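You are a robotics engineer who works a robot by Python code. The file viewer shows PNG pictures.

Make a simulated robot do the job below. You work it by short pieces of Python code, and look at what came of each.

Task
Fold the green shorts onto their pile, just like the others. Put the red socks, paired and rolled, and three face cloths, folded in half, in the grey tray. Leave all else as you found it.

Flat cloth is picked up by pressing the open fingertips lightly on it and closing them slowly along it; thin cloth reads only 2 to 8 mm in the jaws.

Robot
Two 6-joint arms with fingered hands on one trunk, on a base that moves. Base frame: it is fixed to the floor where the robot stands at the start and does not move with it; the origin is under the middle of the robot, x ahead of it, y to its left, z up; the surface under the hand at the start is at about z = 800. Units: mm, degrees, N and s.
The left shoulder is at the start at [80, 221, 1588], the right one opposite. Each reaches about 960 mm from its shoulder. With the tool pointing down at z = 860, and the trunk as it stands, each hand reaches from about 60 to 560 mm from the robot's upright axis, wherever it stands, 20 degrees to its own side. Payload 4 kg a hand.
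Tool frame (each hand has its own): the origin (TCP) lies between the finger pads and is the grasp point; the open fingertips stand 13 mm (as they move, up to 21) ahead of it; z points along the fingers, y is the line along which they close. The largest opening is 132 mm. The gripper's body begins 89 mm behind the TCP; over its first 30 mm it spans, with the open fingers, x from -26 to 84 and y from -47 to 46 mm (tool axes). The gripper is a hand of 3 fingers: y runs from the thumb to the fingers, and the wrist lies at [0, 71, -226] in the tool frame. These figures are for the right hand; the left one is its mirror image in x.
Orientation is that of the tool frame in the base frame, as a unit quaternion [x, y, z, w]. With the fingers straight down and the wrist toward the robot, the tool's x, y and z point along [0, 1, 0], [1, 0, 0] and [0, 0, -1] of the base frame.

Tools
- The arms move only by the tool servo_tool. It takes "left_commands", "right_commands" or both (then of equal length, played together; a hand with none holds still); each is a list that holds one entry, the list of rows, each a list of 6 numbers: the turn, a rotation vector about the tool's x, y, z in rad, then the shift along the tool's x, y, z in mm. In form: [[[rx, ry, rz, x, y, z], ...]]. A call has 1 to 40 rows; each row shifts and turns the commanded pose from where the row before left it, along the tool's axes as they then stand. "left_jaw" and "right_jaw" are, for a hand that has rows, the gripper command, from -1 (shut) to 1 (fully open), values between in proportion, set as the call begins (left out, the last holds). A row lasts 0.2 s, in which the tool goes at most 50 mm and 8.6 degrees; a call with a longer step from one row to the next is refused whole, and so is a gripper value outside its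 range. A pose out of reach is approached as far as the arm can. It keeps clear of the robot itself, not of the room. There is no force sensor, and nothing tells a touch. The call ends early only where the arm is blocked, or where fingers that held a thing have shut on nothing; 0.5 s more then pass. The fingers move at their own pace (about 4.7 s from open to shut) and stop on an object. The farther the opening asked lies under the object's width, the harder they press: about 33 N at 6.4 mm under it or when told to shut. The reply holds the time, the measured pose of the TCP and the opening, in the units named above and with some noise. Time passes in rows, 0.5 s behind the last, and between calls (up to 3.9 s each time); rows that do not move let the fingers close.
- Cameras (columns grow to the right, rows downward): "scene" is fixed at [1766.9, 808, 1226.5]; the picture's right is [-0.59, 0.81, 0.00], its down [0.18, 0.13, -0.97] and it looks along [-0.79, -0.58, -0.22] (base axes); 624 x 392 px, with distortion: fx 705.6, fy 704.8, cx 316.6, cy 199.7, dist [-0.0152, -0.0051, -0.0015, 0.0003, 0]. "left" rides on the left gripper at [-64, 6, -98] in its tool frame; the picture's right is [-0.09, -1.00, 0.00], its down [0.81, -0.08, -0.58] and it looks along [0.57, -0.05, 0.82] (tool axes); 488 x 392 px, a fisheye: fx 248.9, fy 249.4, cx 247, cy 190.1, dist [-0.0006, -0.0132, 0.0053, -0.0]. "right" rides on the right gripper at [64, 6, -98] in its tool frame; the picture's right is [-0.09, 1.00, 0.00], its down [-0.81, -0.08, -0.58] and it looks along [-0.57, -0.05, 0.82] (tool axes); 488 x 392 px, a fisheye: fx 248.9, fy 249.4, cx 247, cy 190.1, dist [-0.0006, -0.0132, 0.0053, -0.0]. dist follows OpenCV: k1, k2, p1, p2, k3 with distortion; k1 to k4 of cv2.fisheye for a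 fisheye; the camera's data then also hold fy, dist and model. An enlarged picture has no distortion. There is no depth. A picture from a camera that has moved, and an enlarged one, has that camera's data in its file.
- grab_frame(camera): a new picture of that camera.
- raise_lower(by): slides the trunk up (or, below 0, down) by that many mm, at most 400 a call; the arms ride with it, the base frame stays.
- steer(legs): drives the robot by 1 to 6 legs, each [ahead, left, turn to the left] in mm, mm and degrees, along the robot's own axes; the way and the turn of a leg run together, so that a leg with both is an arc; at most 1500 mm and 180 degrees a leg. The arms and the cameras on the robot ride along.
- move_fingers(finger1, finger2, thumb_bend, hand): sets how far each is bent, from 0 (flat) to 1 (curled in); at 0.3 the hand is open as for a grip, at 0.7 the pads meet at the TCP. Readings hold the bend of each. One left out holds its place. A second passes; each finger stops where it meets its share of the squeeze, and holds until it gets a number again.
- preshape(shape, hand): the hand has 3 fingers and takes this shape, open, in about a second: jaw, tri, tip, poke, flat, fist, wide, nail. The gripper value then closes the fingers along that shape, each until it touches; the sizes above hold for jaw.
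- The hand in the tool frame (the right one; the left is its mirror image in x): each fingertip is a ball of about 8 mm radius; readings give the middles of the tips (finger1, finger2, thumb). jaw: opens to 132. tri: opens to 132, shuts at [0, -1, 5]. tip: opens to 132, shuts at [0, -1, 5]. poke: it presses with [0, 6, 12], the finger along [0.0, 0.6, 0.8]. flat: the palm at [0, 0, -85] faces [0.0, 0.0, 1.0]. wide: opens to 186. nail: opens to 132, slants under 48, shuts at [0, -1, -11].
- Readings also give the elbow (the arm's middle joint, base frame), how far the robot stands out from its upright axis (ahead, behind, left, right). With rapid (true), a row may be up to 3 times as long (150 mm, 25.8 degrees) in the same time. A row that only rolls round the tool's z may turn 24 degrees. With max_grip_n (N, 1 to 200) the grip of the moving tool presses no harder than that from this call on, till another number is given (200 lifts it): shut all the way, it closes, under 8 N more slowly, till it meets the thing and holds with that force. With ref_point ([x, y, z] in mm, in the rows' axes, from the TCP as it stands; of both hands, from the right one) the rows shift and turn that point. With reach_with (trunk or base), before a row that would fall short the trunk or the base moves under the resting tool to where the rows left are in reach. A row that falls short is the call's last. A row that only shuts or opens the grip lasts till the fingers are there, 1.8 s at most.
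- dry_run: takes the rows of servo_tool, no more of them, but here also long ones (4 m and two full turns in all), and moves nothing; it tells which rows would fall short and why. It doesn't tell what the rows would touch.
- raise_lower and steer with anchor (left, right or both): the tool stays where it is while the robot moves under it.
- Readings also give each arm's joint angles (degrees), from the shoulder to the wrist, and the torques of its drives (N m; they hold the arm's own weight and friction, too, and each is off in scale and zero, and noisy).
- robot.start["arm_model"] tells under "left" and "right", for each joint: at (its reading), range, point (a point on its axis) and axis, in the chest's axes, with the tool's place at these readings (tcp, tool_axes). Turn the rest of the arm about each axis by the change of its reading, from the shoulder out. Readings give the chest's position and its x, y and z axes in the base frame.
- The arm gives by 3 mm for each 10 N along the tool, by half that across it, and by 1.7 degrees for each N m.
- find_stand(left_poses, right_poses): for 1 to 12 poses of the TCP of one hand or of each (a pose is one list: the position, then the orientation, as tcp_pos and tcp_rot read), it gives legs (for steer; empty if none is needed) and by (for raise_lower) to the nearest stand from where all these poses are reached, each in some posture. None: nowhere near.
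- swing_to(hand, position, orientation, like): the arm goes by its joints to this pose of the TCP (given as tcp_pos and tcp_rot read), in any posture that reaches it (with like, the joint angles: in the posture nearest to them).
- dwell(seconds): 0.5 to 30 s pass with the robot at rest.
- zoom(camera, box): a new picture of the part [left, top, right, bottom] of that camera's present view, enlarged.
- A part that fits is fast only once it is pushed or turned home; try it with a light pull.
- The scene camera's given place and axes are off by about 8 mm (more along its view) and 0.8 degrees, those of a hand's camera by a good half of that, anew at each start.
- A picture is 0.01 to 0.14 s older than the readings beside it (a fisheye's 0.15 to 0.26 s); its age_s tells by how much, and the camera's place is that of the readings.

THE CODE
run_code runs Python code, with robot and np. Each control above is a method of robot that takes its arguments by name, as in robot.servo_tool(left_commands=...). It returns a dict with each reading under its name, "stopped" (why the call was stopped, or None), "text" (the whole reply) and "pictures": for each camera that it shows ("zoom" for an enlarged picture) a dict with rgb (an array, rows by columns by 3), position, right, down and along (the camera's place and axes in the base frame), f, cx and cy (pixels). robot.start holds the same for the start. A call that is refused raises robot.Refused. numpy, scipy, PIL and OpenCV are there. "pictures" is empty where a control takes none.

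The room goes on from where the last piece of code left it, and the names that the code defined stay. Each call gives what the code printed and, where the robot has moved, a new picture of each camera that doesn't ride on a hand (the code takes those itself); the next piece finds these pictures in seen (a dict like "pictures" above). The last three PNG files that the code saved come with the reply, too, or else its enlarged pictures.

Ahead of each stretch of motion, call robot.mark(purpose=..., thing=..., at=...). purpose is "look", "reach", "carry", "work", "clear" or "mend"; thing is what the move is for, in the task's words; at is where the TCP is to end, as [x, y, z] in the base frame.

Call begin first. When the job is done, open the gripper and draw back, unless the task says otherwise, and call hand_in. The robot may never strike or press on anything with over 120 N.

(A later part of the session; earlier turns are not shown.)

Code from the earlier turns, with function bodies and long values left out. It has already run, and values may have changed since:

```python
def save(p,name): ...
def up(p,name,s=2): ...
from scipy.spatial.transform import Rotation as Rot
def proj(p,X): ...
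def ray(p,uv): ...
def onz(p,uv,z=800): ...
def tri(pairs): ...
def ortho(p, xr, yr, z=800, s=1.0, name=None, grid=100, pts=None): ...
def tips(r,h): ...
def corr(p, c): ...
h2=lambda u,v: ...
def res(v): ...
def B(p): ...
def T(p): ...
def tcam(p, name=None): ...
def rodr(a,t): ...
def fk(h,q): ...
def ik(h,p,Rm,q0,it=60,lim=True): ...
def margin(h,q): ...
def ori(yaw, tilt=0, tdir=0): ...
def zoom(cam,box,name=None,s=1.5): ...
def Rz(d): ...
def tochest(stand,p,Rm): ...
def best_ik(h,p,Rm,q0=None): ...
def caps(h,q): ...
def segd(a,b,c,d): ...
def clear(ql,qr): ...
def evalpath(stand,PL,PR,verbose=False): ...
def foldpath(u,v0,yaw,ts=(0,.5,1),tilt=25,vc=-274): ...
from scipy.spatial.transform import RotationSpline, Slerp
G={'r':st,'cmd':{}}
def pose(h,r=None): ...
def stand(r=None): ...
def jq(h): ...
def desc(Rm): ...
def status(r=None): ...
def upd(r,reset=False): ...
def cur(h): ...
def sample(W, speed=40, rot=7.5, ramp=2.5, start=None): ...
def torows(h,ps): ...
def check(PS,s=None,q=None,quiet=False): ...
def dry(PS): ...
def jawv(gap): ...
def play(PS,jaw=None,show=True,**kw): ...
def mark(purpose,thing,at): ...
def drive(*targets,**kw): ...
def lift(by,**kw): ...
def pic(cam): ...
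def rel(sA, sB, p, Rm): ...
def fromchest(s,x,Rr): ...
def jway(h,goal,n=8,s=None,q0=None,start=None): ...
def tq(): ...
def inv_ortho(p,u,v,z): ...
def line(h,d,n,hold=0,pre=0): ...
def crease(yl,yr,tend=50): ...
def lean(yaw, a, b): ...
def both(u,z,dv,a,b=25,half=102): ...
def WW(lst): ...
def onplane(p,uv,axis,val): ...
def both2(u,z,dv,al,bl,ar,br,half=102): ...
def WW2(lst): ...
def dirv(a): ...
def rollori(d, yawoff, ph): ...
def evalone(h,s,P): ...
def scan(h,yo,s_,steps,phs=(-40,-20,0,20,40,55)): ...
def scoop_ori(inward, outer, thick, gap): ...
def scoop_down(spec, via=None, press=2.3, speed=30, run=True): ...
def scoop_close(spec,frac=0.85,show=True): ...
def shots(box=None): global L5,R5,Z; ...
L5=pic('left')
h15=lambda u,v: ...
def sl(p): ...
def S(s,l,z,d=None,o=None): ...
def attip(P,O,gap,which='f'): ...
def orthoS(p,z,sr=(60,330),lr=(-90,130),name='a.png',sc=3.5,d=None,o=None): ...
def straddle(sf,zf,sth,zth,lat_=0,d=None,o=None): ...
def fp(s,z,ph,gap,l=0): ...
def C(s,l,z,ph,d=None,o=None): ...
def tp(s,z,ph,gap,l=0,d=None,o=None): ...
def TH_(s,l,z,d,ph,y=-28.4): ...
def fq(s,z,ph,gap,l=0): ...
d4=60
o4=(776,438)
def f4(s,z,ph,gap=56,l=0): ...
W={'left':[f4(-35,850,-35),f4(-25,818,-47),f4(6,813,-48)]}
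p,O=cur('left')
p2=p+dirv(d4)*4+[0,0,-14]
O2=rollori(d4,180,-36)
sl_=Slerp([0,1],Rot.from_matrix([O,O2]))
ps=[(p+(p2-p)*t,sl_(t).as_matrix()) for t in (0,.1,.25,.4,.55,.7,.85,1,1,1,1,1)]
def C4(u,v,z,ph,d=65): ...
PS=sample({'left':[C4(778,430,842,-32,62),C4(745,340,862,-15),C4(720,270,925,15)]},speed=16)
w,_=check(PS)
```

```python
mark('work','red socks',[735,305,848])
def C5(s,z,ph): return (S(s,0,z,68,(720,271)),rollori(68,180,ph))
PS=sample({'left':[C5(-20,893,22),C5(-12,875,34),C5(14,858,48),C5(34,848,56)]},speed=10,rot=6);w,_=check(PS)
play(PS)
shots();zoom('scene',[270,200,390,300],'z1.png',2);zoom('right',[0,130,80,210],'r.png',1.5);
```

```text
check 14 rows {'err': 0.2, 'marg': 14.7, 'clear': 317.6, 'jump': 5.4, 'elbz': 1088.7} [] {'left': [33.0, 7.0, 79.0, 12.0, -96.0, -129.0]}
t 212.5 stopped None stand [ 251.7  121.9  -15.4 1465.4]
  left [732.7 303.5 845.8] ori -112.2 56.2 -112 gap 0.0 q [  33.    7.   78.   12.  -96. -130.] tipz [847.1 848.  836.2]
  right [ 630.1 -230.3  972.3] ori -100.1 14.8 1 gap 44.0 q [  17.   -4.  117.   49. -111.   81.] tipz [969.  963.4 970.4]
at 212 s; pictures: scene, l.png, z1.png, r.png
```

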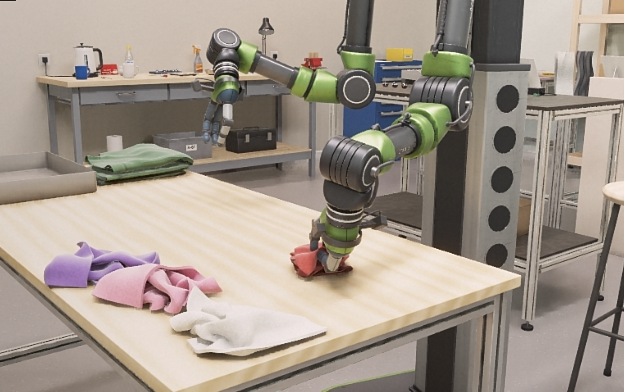

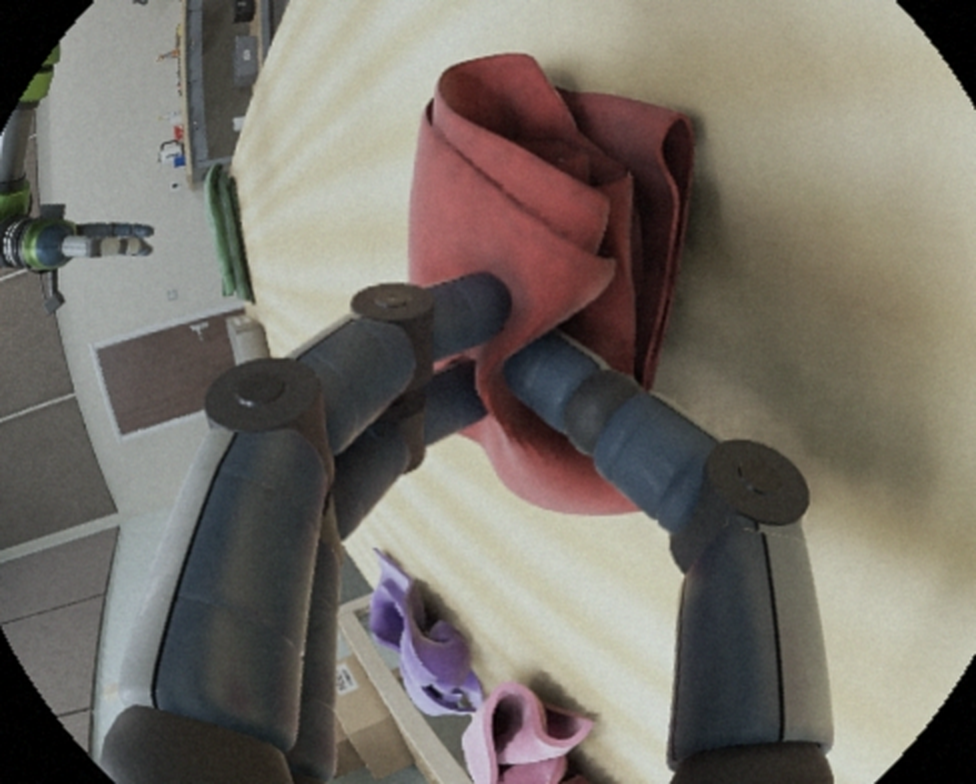

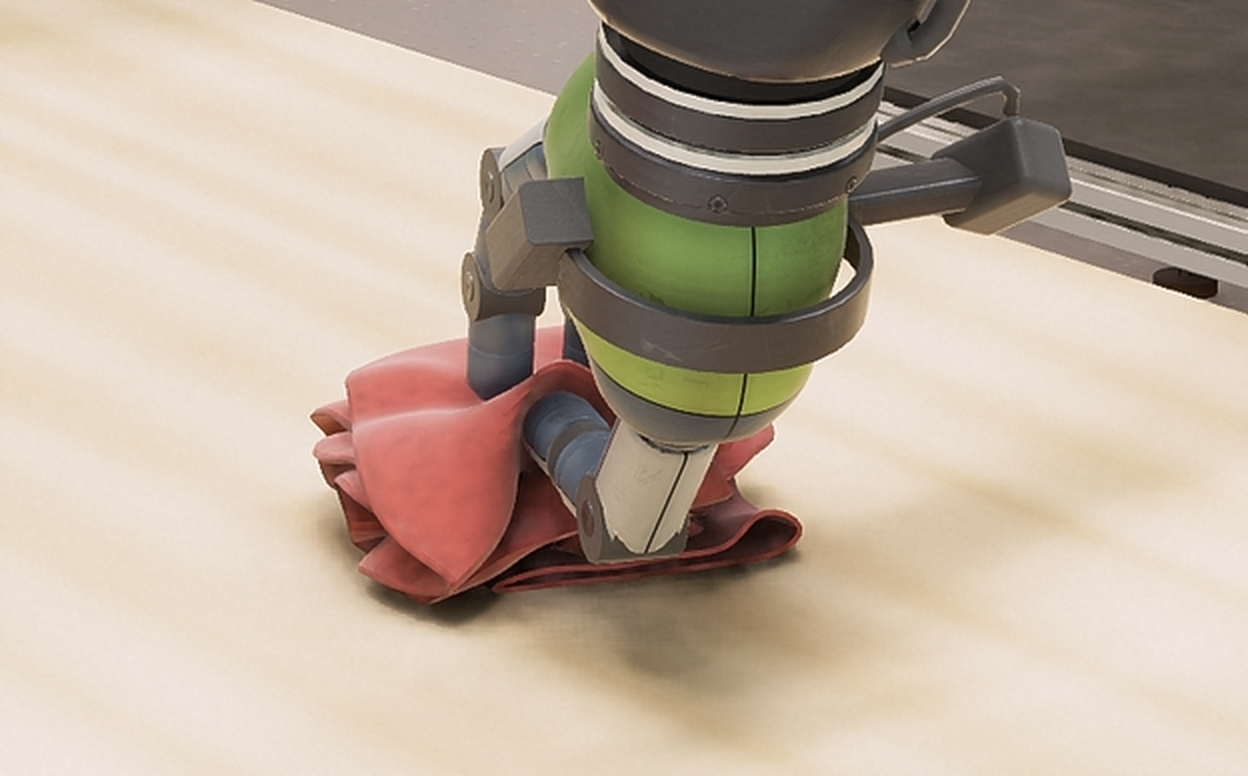

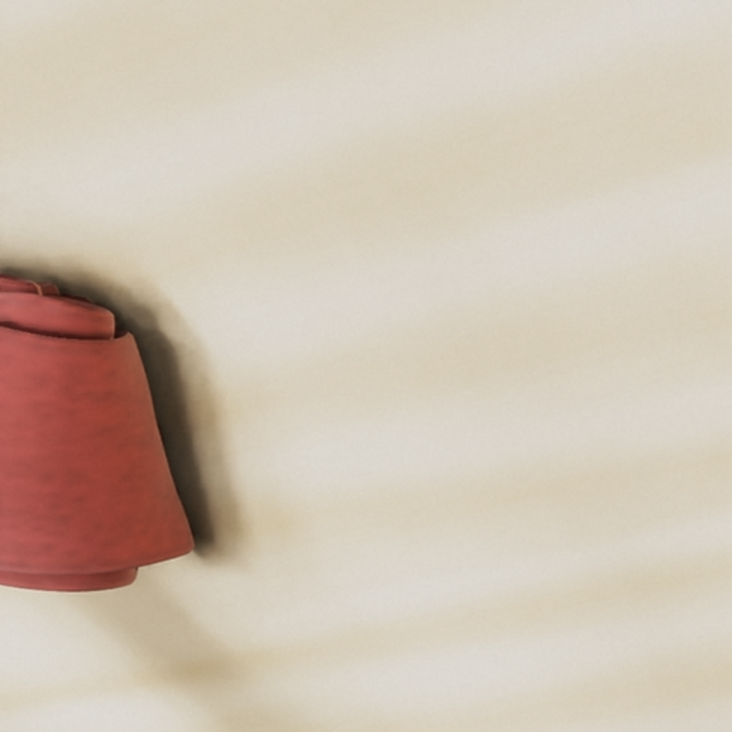

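```python
t0_=T(tips(G['r'],'left'))[2];print(t0_)
def t5(s,z,ph,gap): return attip(S(s,0,z,68,t0_[:2]),rollori(68,180,ph),gap,'t')
W={'left':[t5(5,833,50,24),t5(32,833,42,36)]}
PS=sample(W,speed=5,rot=4,ramp=1);check(PS);play(PS,jaw={'left':36},show=False)
W={'left':[t5(44,860,28,50),(S(-15,0,912,68,t0_[:2]),rollori(68,180,-3))]}
PS=sample(W,speed=16);check(PS);play(PS,jaw={'left':100})
shots();zoom('scene',[270,220,380,300],'z1.png',2);ortho(L5,(630,820),(200,380),z=830,s=3.5,name='r.png',grid=25);
```

```text
[734.01964094 305.39038081 836.20799318]
check 7 rows {'err': 0.1, 'marg': 19.6, 'clear': 317.7, 'jump': 3.5, 'elbz': 1093.1} [] {'left': [29.0, 3.0, 89.0, 2.0, -93.0, -126.0]}
check 9 rows {'err': 0.0, 'marg': 17.8, 'clear': 317.7, 'jump': 7.2, 'elbz': 1088.7} [] {'left': [-2.0, -8.0, 112.0, -43.0, -97.0, -103.0]}
t 216.7 stopped None stand [ 251.7  121.9  -15.3 1465.4]
  left [727.8 292.5 909.9] ori -112.1 3.2 68 gap 99.5 q [  -2.   -9.  112.  -43.  -96. -103.] tipz [901.7 901.6 909.4]
  right [ 630.2 -230.6  972.3] ori -100.1 14.8 1 gap 44.0 q [  17.   -4.  117.   49. -111.   81.] tipz [969.  963.4 970.4]
at 217 s; pictures: scene, l.png, z1.png, r.png
```

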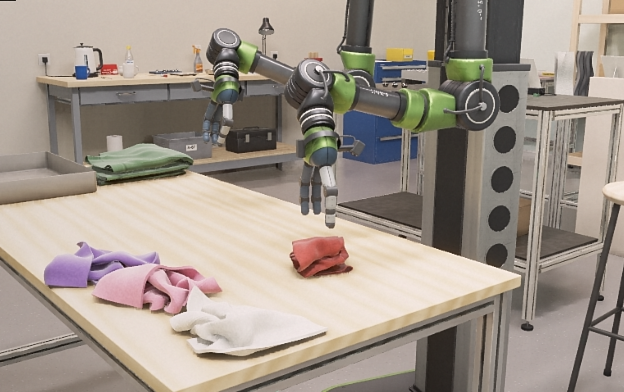

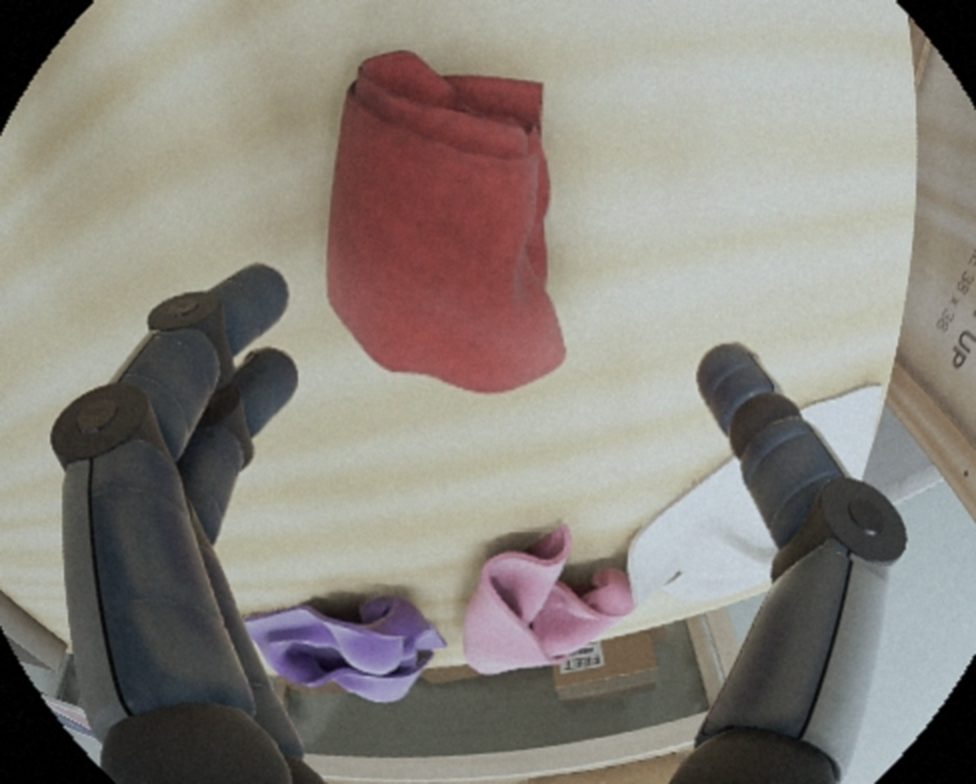

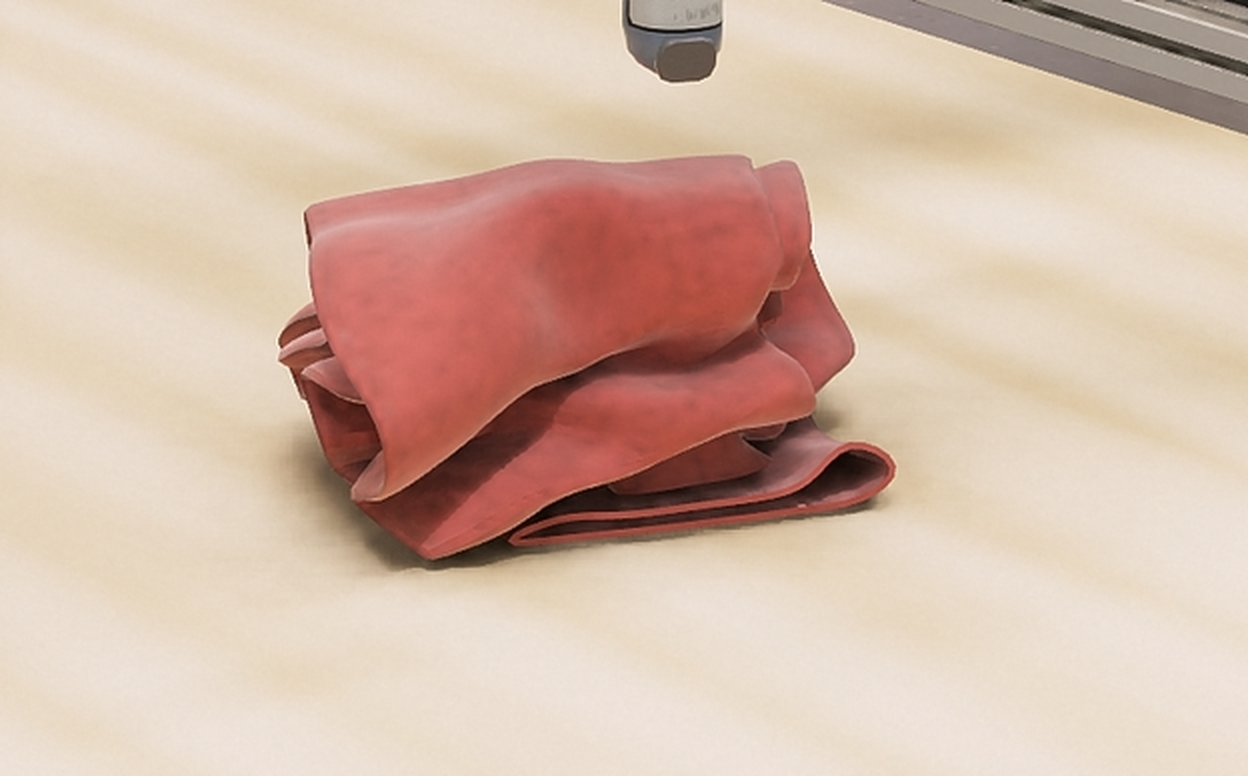

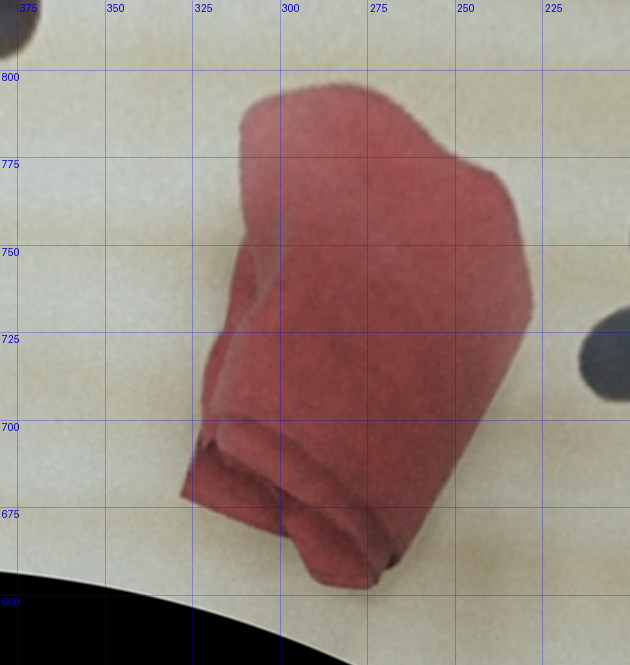

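```python
ZL=tcam(zoom('left',[150,10,300,130],'z2.png',2),'left');Z=tcam(zoom('scene',[283,232,358,282],'z1.png',2),'scene')
for n,a,b in (('cuff corner',(543,83),(893,468)),('top fold near',(528,155),(775,285)),('far fold',(565,352),(430,556)),('far top',(330,295),(308,208))):
    pass
Z2=tcam(zoom('scene',[270,220,380,300]),'scene')
for n,a,b in (('cuff corner',(543,83),(893,468)),('top fold near',(528,155),(775,285)),('far fold',(565,352),(360,498)),('rear near',(400,52),(852,350))):
    print(n,tri([(L5,h2(*a)),(Z2,h2(*b))]))
print(onz(Z2,[h2(430,558),h2(512,543),h2(880,498)],802))
```

```text
cuff corner (array([679.6, 331.6, 809.9]), [0.0, 0.0])
top fold near (array([698.1, 316.7, 845.5]), [1.1, 1.1])
far fold (array([790. , 311.9, 821.6]), [0.6, 0.6])
rear near (array([651.8, 286.3, 816.1]), [0.9, 0.9])
[[765.7 301.9 802. ]
 [748.6 304.4 802. ]
 [677.5 325.8 802. ]]
at 217 s; pictures: z2.png, z1.png
```

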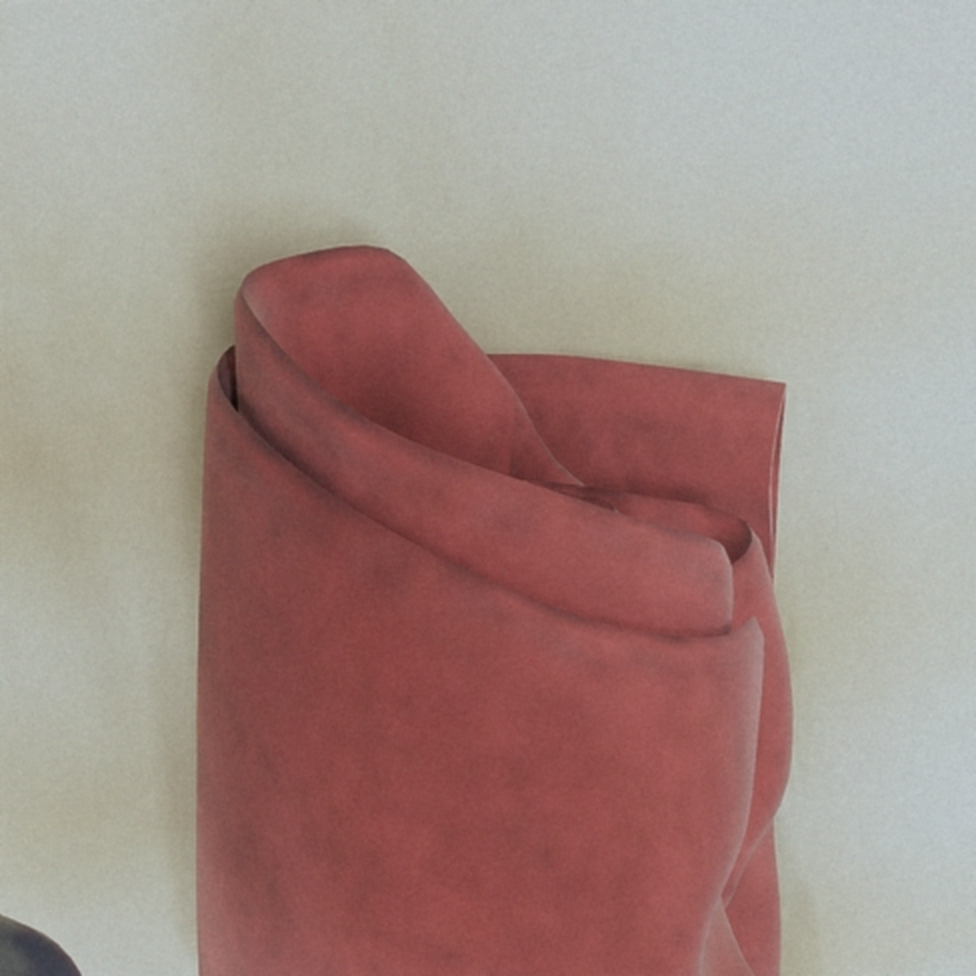

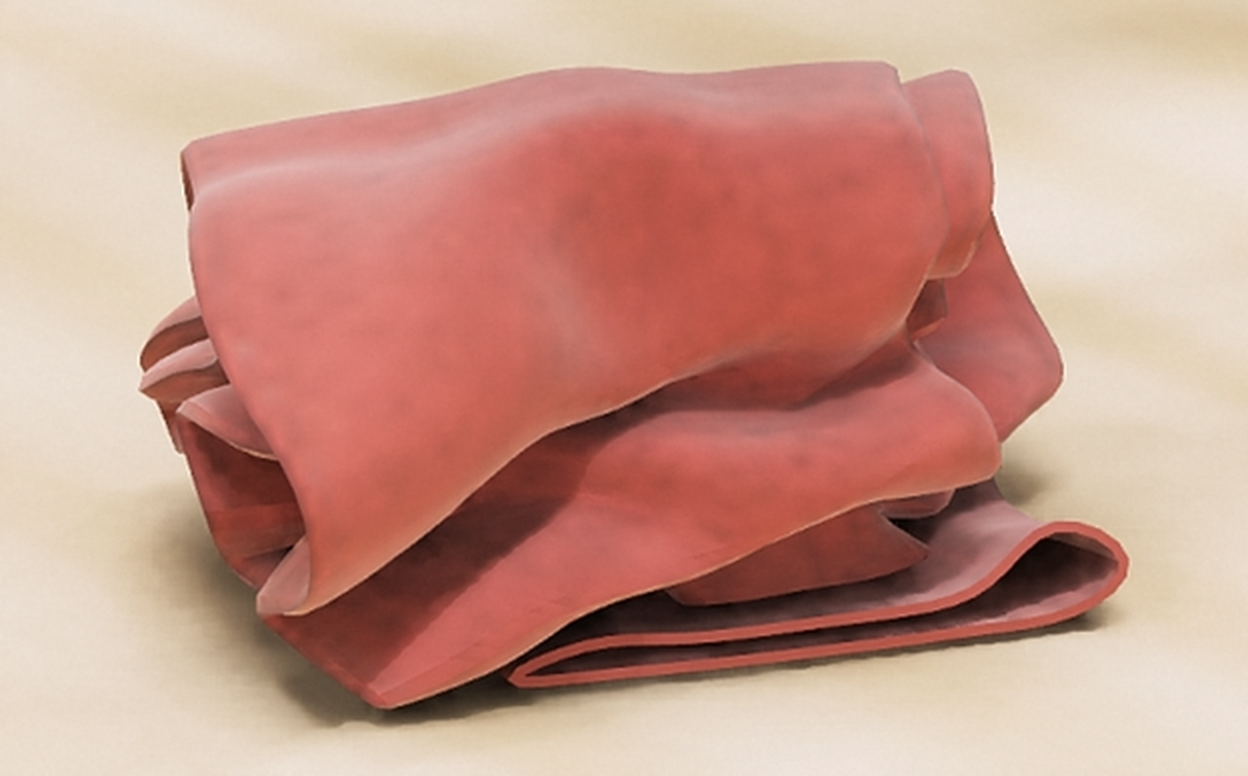

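```python
status()
import inspect
s=pic('scene'); 
L5=pic('left')
up(L5,'l.png'); up(s,'s.png')
```

```text
t 216.7 stopped None stand [ 251.7  121.9  -15.3 1465.4]
  left [727.8 292.5 909.9] ori -112.1 3.2 68 gap 99.5 q [  -2.   -9.  112.  -43.  -96. -103.] tipz [901.7 901.6 909.4]
  right [ 630.2 -230.6  972.3] ori -100.1 14.8 1 gap 44.0 q [  17.   -4.  117.   49. -111.   81.] tipz [969.  963.4 970.4]
at 217 s; pictures: l.png, s.png
```

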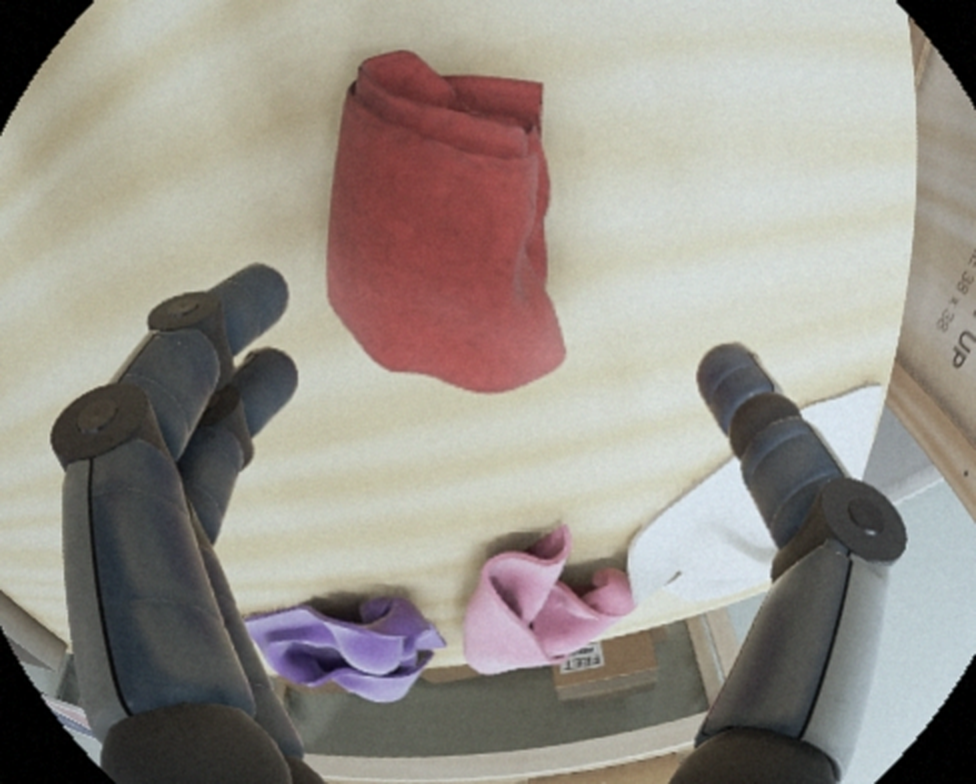

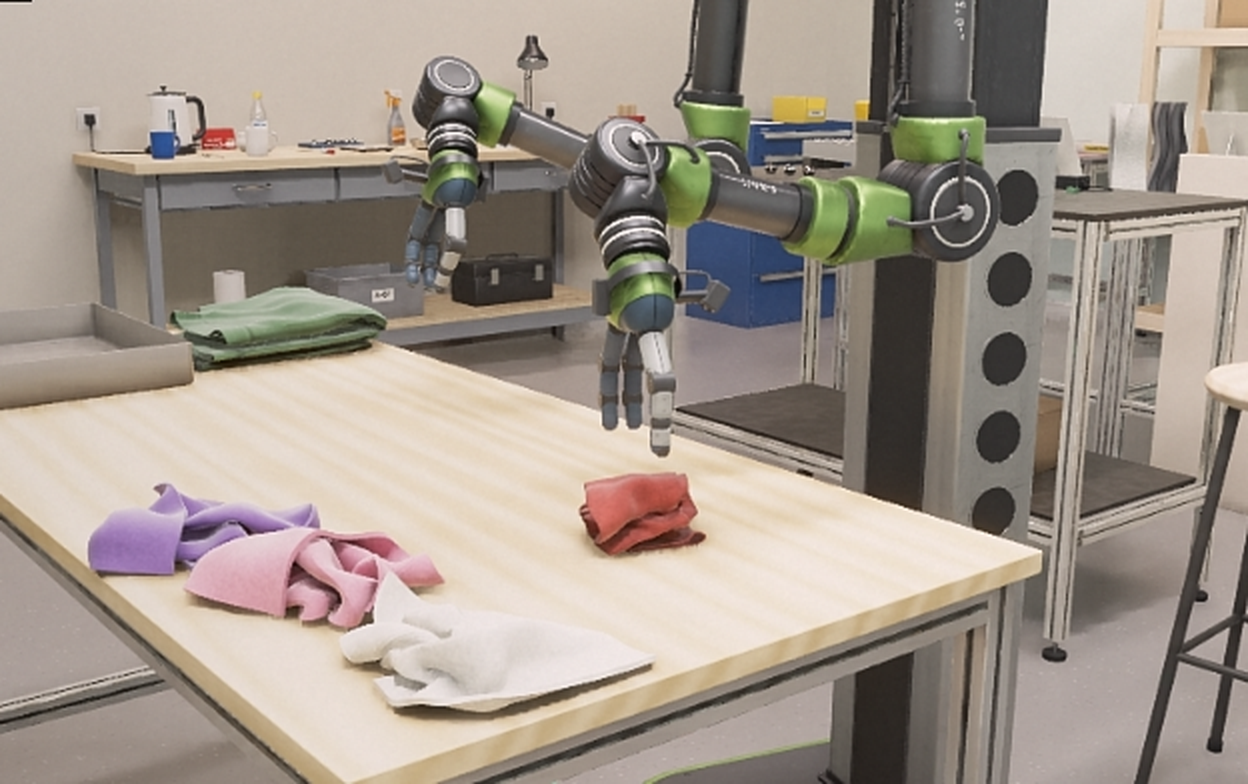

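```python
ortho(L5,(600,860),(150,410),828,3.0,'o.png',grid=20)
z=zoom('scene',[270,210,370,290],'z1.png',1.5)
print(G.keys())
print(sample.__doc__, play.__doc__, evalpath.__doc__, drive.__doc__)
print(np.round(rollori(68,180,0),2))
```

```text
dict_keys(['r', 'cmd'])
None None None None
[[ 0.93 -0.37  0.  ]
 [-0.37 -0.93  0.  ]
 [ 0.    0.   -1.  ]]
at 217 s; pictures: o.png, z1.png
```

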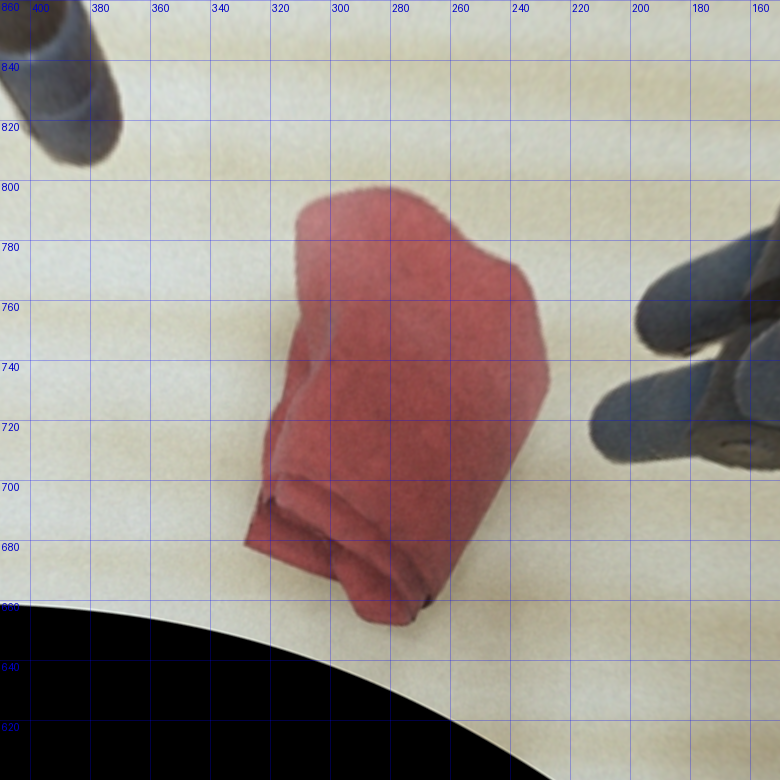

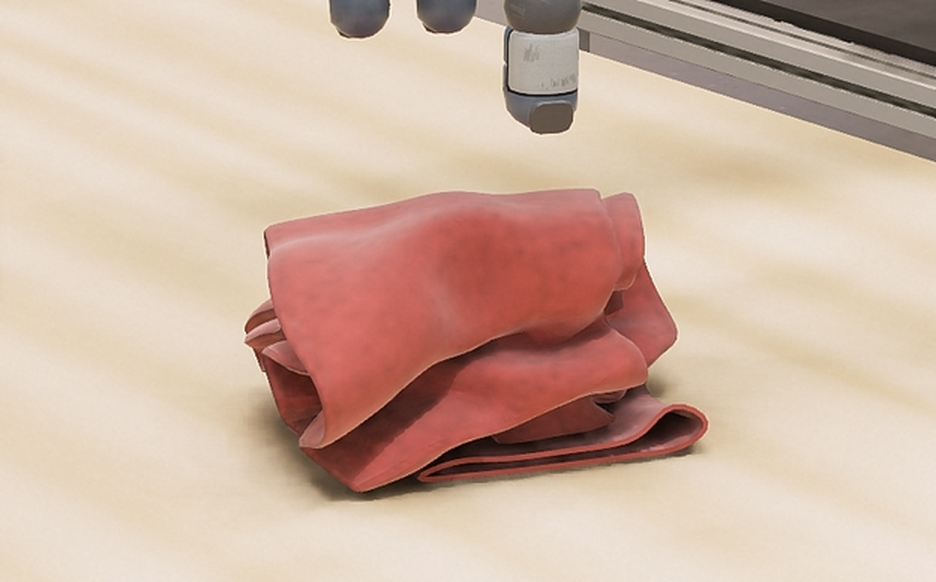

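```python
for yaw in (-180,-170,-160):
  for ln in (15,25):
    O=ori(yaw,ln,yaw+180)
    for v0 in (-720,-780):
      res=[]
      for su,sv,hd in [(320,-750,0),(320,-650,-15),(320,-550,-15),(320,-550,-30),(320,-450,-30),(320,-700,-15)]:
        for zc in (1465,1420,1380,1340):
            P=[(np.array([1045,v0,930.]),O),(np.array([1050,v0,870.]),O),(np.array([1025,v0,824.]),O)]
            e=evalone('left',(su,sv,hd,zc),P)
            if e: res.append(((sv,hd,zc),e)); break
      print(yaw,ln,v0,res)
```

```text
-180 15 -720 [((-750, 0, 1465), (23, 15, 1152)), ((-650, -15, 1465), (33, 14, 1140)), ((-550, -15, 1420), (39, 14, 1135)), ((-550, -30, 1465), (41, 13, 1137)), ((-450, -30, 1420), (36, 15, 1139)), ((-700, -15, 1465), (26, 13, 1126))]
-180 15 -780 [((-750, 0, 1465), (28, 19, 1171)), ((-650, -15, 1465), (34, 17, 1162)), ((-550, -15, 1380), (30, 16, 1133)), ((-550, -30, 1465), (33, 17, 1163)), ((-450, -30, 1380), (15, 19, 1146)), ((-700, -15, 1465), (35, 14, 1143))]
-180 25 -720 [((-750, 0, 1465), (33, 17, 1134)), ((-650, -15, 1465), (44, 14, 1125)), ((-550, -15, 1465), (14, 23, 1163)), ((-550, -30, 1465), (51, 14, 1124)), ((-450, -30, 1420), (38, 15, 1121)), ((-700, -15, 1465), (36, 14, 1114))]
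-180 25 -780 [((-750, 0, 1465), (33, 20, 1150)), ((-650, -15, 1465), (37, 17, 1144)), ((-550, -15, 1380), (36, 15, 1108)), ((-550, -30, 1465), (34, 17, 1147)), ((-450, -30, 1380), (24, 17, 1122)), ((-700, -15, 1465), (46, 15, 1128))]
-170 15 -720 [((-750, 0, 1465), (37, 17, 1159)), ((-650, -15, 1465), (44, 15, 1148)), ((-550, -15, 1420), (29, 17, 1149)), ((-550, -30, 1465), (45, 14, 1146)), ((-450, -30, 1420), (21, 19, 1156)), ((-700, -15, 1465), (40, 13, 1133))]
-170 15 -780 [((-750, 0, 1465), (10, 23, 1182)), ((-650, -15, 1465), (23, 20, 1174)), ((-550, -15, 1340), (34, 14, 1109)), ((-550, -30, 1465), (15, 20, 1177)), ((-450, -30, 1340), (21, 17, 1130)), ((-700, -15, 1465), (42, 15, 1151))]
-170 25 -720 [((-750, 0, 1465), (40, 17, 1142)), ((-650, -15, 1465), (45, 15, 1134)), ((-550, -15, 1420), (31, 17, 1131)), ((-550, -30, 1465), (44, 15, 1134)), ((-450, -30, 1420), (20, 19, 1140)), ((-700, -15, 1465), (51, 14, 1121))]
-170 25 -780 [((-750, 0, 1465), (20, 21, 1162)), ((-650, -15, 1465), (24, 19, 1158)), ((-550, -15, 1380), (11, 20, 1132)), ((-550, -30, 1420), (42, 14, 1115)), ((-450, -30, 1340), (24, 16, 1108)), ((-700, -15, 1465), (42, 15, 1137))]
-160 15 -720 [((-750, 0, 1465), (28, 19, 1171)), ((-650, -15, 1465), (36, 16, 1159)), ((-550, -15, 1380), (34, 15, 1127)), ((-550, -30, 1465), (36, 16, 1158)), ((-450, -30, 1380), (27, 16, 1137)), ((-700, -15, 1465), (48, 14, 1142))]
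-160 15 -780 [((-750, 0, 1420), (32, 17, 1148)), ((-650, -15, 1420), (35, 16, 1142)), ((-550, -30, 1420), (30, 16, 1146)), ((-700, -15, 1465), (33, 17, 1164))]
-160 25 -720 [((-750, 0, 1465), (30, 19, 1155)), ((-650, -15, 1465), (35, 17, 1147)), ((-550, -15, 1380), (34, 15, 1111)), ((-550, -30, 1465), (32, 17, 1149)), ((-450, -30, 1380), (22, 18, 1124)), ((-700, -15, 1465), (47, 15, 1130))]
-160 25 -780 [((-750, 0, 1420), (34, 17, 1129)), ((-650, -15, 1420), (34, 16, 1128)), ((-550, -30, 1420), (26, 17, 1135)), ((-700, -15, 1465), (31, 18, 1152))]
at 217 s; pictures: none, as the robot has not moved
```

```python
O=rollori(68,180,-8); c=np.array([722,277,0.])
pf=c-dirv(68)*60+[0,0,813]
p,_=attip(pf,O,108)
print(p)
mark('reach','red socks',p)
PS=sample({'left':[(p+[0,0,40],O),(p,O)]},speed=28)
w,_=check(PS)
r=play(PS,jaw={'left':108},max_grip_n=8)
L5=pic('left');up(L5,'l.png'); z=zoom('scene',[270,210,370,290],'z1.png',1.5)
```

```text
[722.26250735 277.6497285  826.5800726 ]
check 6 rows {'err': 0.2, 'marg': 18.1, 'clear': 317.7, 'jump': 4.7, 'elbz': 1089.0} [] {'left': [-9.0, -8.0, 96.0, -48.0, -90.0, -87.0]}
t 218.3 stopped None stand [ 251.7  121.9  -15.4 1465.4]
  left [722.5 278.8 824.1] ori -112.0 8.1 68 gap 108.0 q [ -8.  -9.  97. -48. -89. -87.] tipz [809.9 810.6 828.7]
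  right [ 630.3 -230.6  972.2] ori -100.1 14.8 1 gap 44.0 q [  17.   -4.  117.   49. -111.   81.] tipz [968.9 963.3 970.3]
at 218 s; pictures: scene, l.png, z1.png
```

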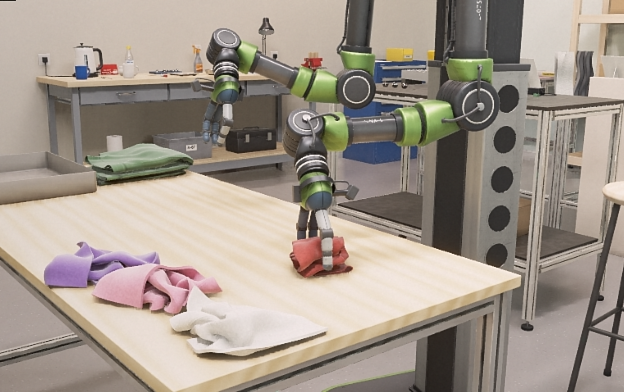

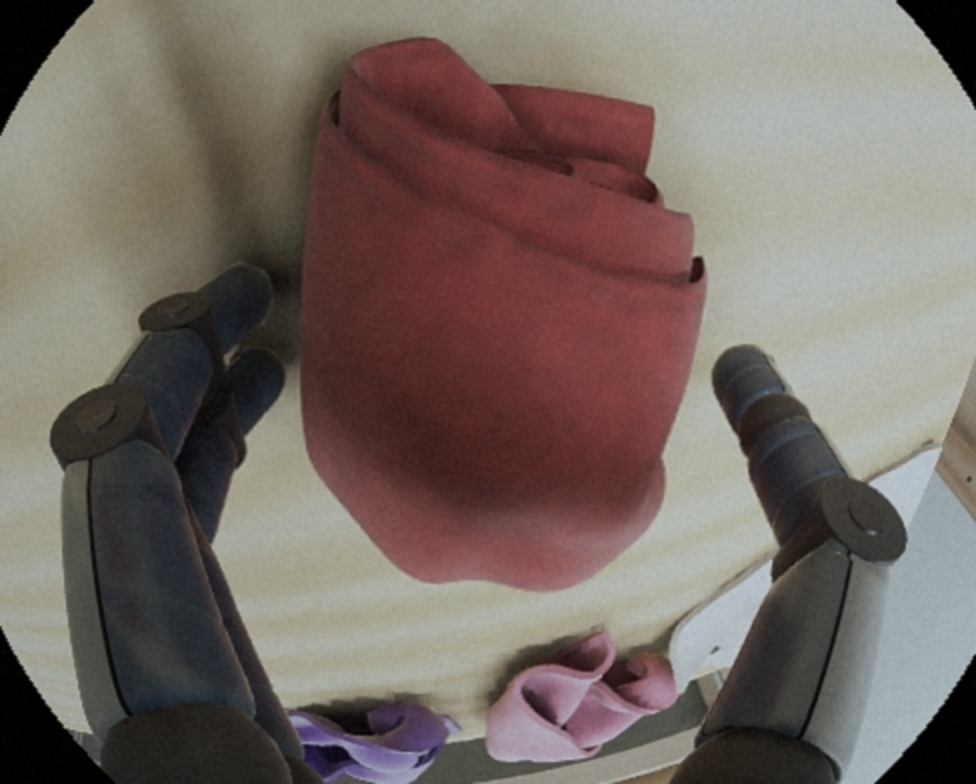

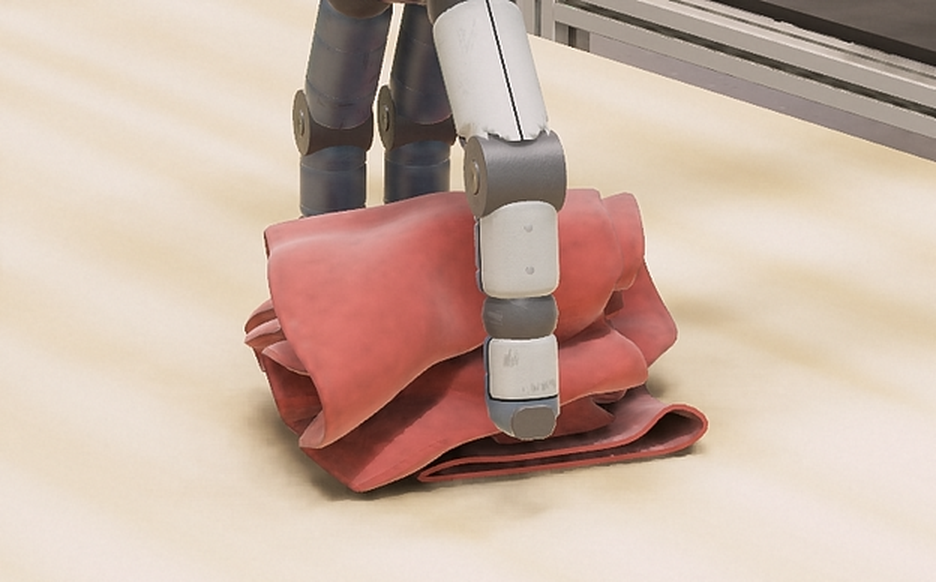

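```python
PS={'left':line('left',[0,0,1.0],8,7)}
r=play(PS,jaw={'left':32},max_grip_n=8)
L5=pic('left');up(L5,'l.png'); z=zoom('scene',[270,210,370,290],'z1.png',1.5)
```

```text
t 222.9 stopped None stand [ 251.7  121.9  -15.4 1465.4]
  left [722.1 278.9 825.1] ori -112.0 8.1 68 gap 22.9 q [ -8.  -9.  97. -48. -89. -88.] tipz [816.4 817.2 824.3]
  right [ 630.2 -230.7  972.2] ori -100.1 14.8 1 gap 44.0 q [  17.   -4.  117.   49. -111.   81.] tipz [968.9 963.3 970.3]
at 223 s; pictures: scene, l.png, z1.png
```

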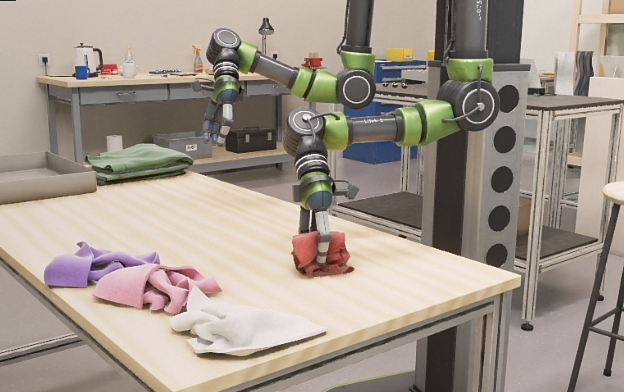

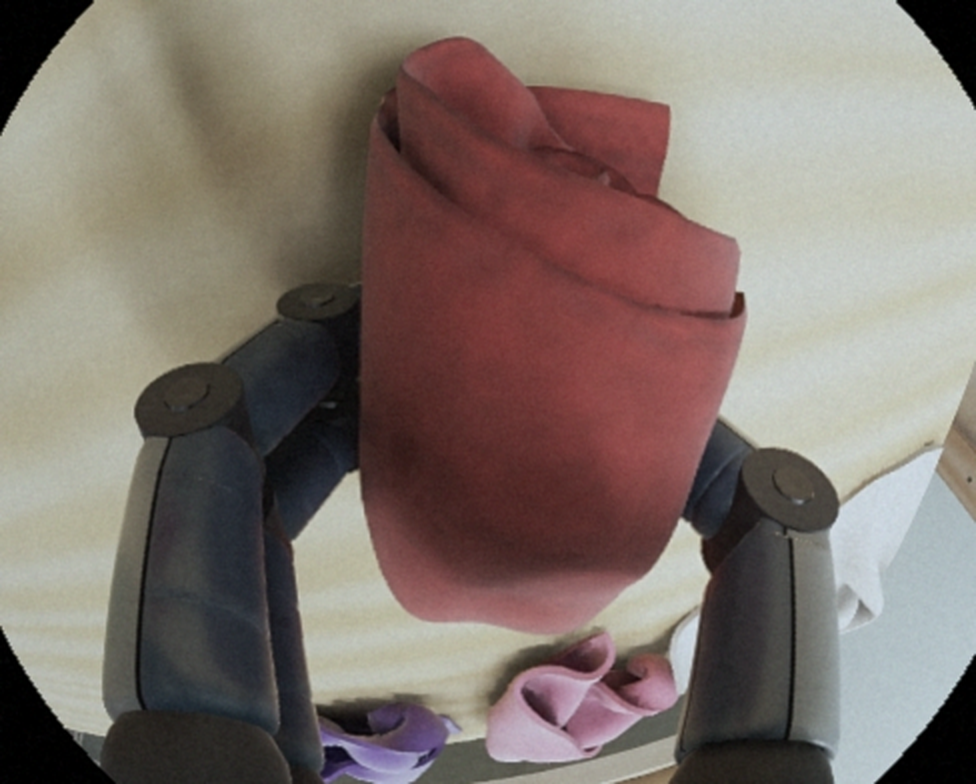

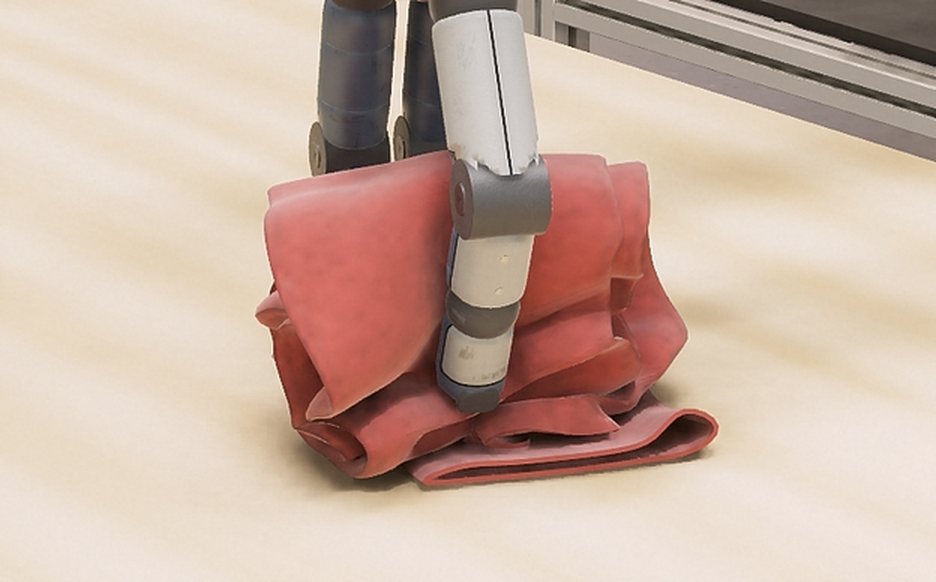

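```python
SB=(320,-650,-15.3,stand()[3]); Of=ori(-180,14,0)
pB=np.array([1030,-760,965.])
pA,OA=rel(stand(),SB,pB,Of); print(pA)
p,O=cur('left')
mark('carry','red socks',[1030,-760,825])
PS=sample({'left':[(p+[0,0,60],O),(p+[30,20,130],ori(-125,10,55)),(pA+[-60,0,5],ori(-165,14,15)),(pA,OA)]},speed=32)
w,_=check(PS); d=dry(PS)
if w['err']<3 and 'every row' in d['text']:
    r=play(PS)
    L5=pic('left');up(L5,'l.png'); 
    s=pic('scene'); uv=proj(s,pose('left')[0]); print(uv)
    z=zoom('scene',[uv[0]-55,uv[1]-45,uv[0]+55,uv[1]+55],'z1.png',1.5)
```

```text
[961.59843719  10.90098043 965.        ]
check 20 rows {'err': 0.3, 'marg': 18.1, 'clear': 175.7, 'jump': 7.4, 'elbz': 1088.7} [] {'left': [-19.0, 26.0, 73.0, -33.0, -56.0, -138.0]}
dry: every row is in reach
left fingertips at the last pose, as now bent (base frame): [[915.0, -226.0, 952.0], [909.0, -249.0, 953.0], [950.0, -248.0, 964.0]]
t 228.3 stopped None stand [ 251.7  121.9  -15.3 1465.4]
  left [961.2  11.3 962.7] ori 179.8 14.1 0 gap 18.9 q [ -18.   25.   75.  -33.  -56. -139.] tipz [953.  953.7 962.5]
  right [ 630.1 -230.9  972. ] ori -100.1 14.8 1 gap 44.0 q [  18.   -4.  117.   49. -111.   81.] tipz [968.7 963.  970.1]
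[127.61754101 174.86246025]
at 229 s; pictures: scene, l.png, z1.png
```

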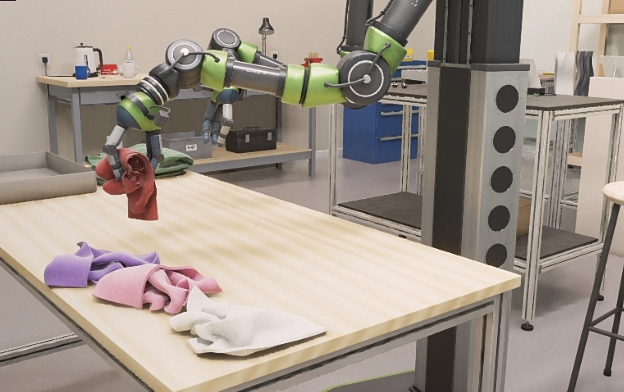

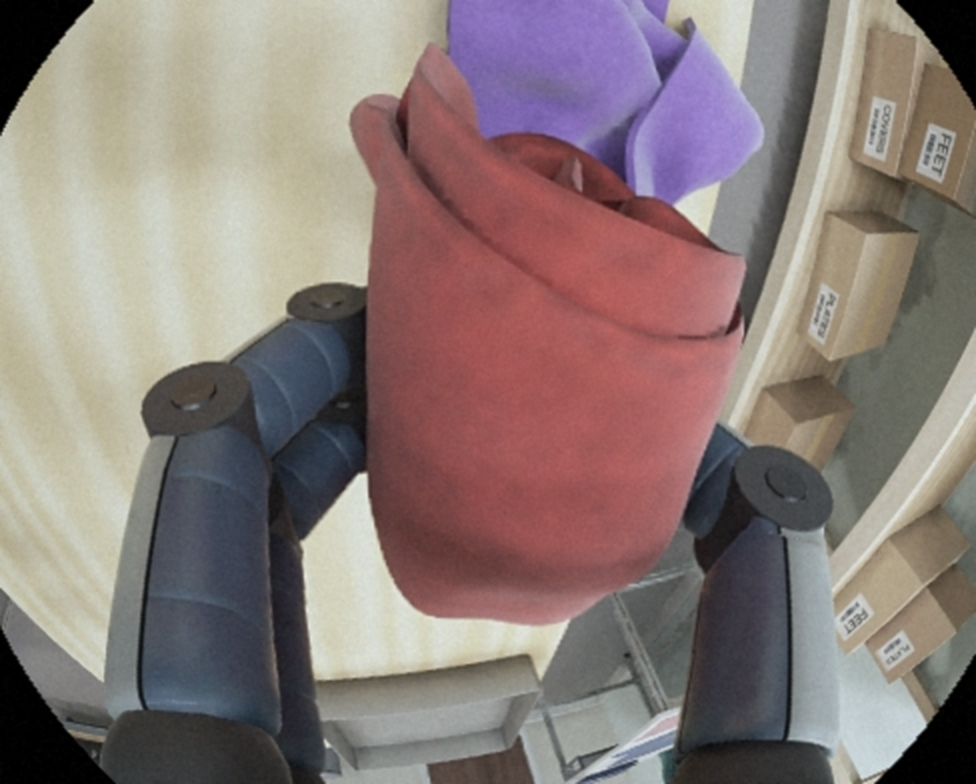

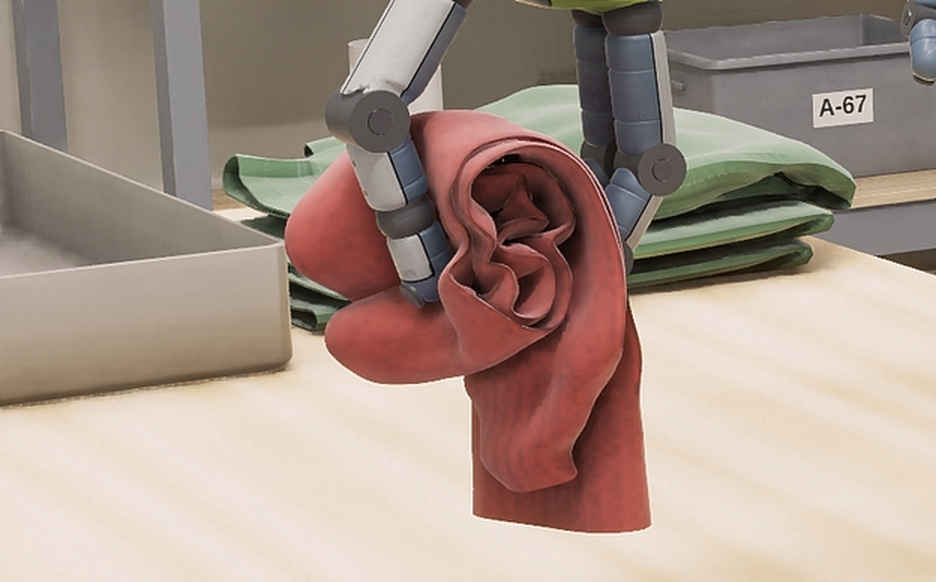

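```python
Z=tcam(z,'scene')
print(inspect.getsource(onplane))
P=onplane(Z,[(650/1.5,528/1.5),(475/1.5,515/1.5),(570/1.5,480/1.5)],[945,0,0],[1,0,0]); print(P)
P=onplane(Z,[(650/1.5,528/1.5),(475/1.5,515/1.5)],[945,56,0],[0,1,0]); print(P)
```

```text
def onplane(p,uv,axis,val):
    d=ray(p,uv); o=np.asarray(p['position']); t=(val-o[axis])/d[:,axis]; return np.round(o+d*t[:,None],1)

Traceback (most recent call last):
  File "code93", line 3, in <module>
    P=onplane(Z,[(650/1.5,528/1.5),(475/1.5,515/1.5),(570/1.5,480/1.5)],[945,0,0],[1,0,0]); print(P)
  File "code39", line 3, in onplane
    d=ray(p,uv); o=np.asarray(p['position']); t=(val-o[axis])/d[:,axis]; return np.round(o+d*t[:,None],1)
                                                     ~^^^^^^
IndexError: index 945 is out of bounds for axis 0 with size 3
at 229 s; pictures: none, as the robot has not moved
```

```python
print(onplane(Z,[(650/1.5,528/1.5),(475/1.5,515/1.5),(570/1.5,480/1.5)],0,945))
print(onplane(Z,[(650/1.5,528/1.5),(475/1.5,515/1.5)],1,70))
print(onplane(Z,[(650/1.5,528/1.5),(475/1.5,515/1.5)],1,-10))
print(onplane(Z,[(290/1.5,228/1.5),(325/1.5,340/1.5)],1,-40))
```

```text
[[945.   98.9 892.2]
 [945.  -34.5 868.1]
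 [945.   42.  896. ]]
[[931.3  70.  883.9]
 [989.6  70.  897.2]]
[[893.2 -10.  860.7]
 [955.5 -10.  874.9]]
[[1000.4  -40.   971.7]
 [ 991.1  -40.   933.4]]
at 229 s; pictures: none, as the robot has not moved
```

```python
r=drive((320,-650,-15.3))
shots([0,110,190,230])
```

```text
t 233.2 stopped None stand [ 318.4 -665.5  -14.6 1465.4]
  left [1025.1 -759.5  963. ] ori -179.1 14.1 1 gap 18.9 q [ -18.   25.   75.  -33.  -56. -139.] tipz [953.3 954.  962.8]
  right [  698.4 -1007.8   972.5] ori -99.0 14.8 2 gap 44.0 q [  18.   -4.  117.   49. -111.   81.] tipz [969.3 963.6 970.6]
at 233 s; pictures: scene, l.png, r.png, z1.png
```

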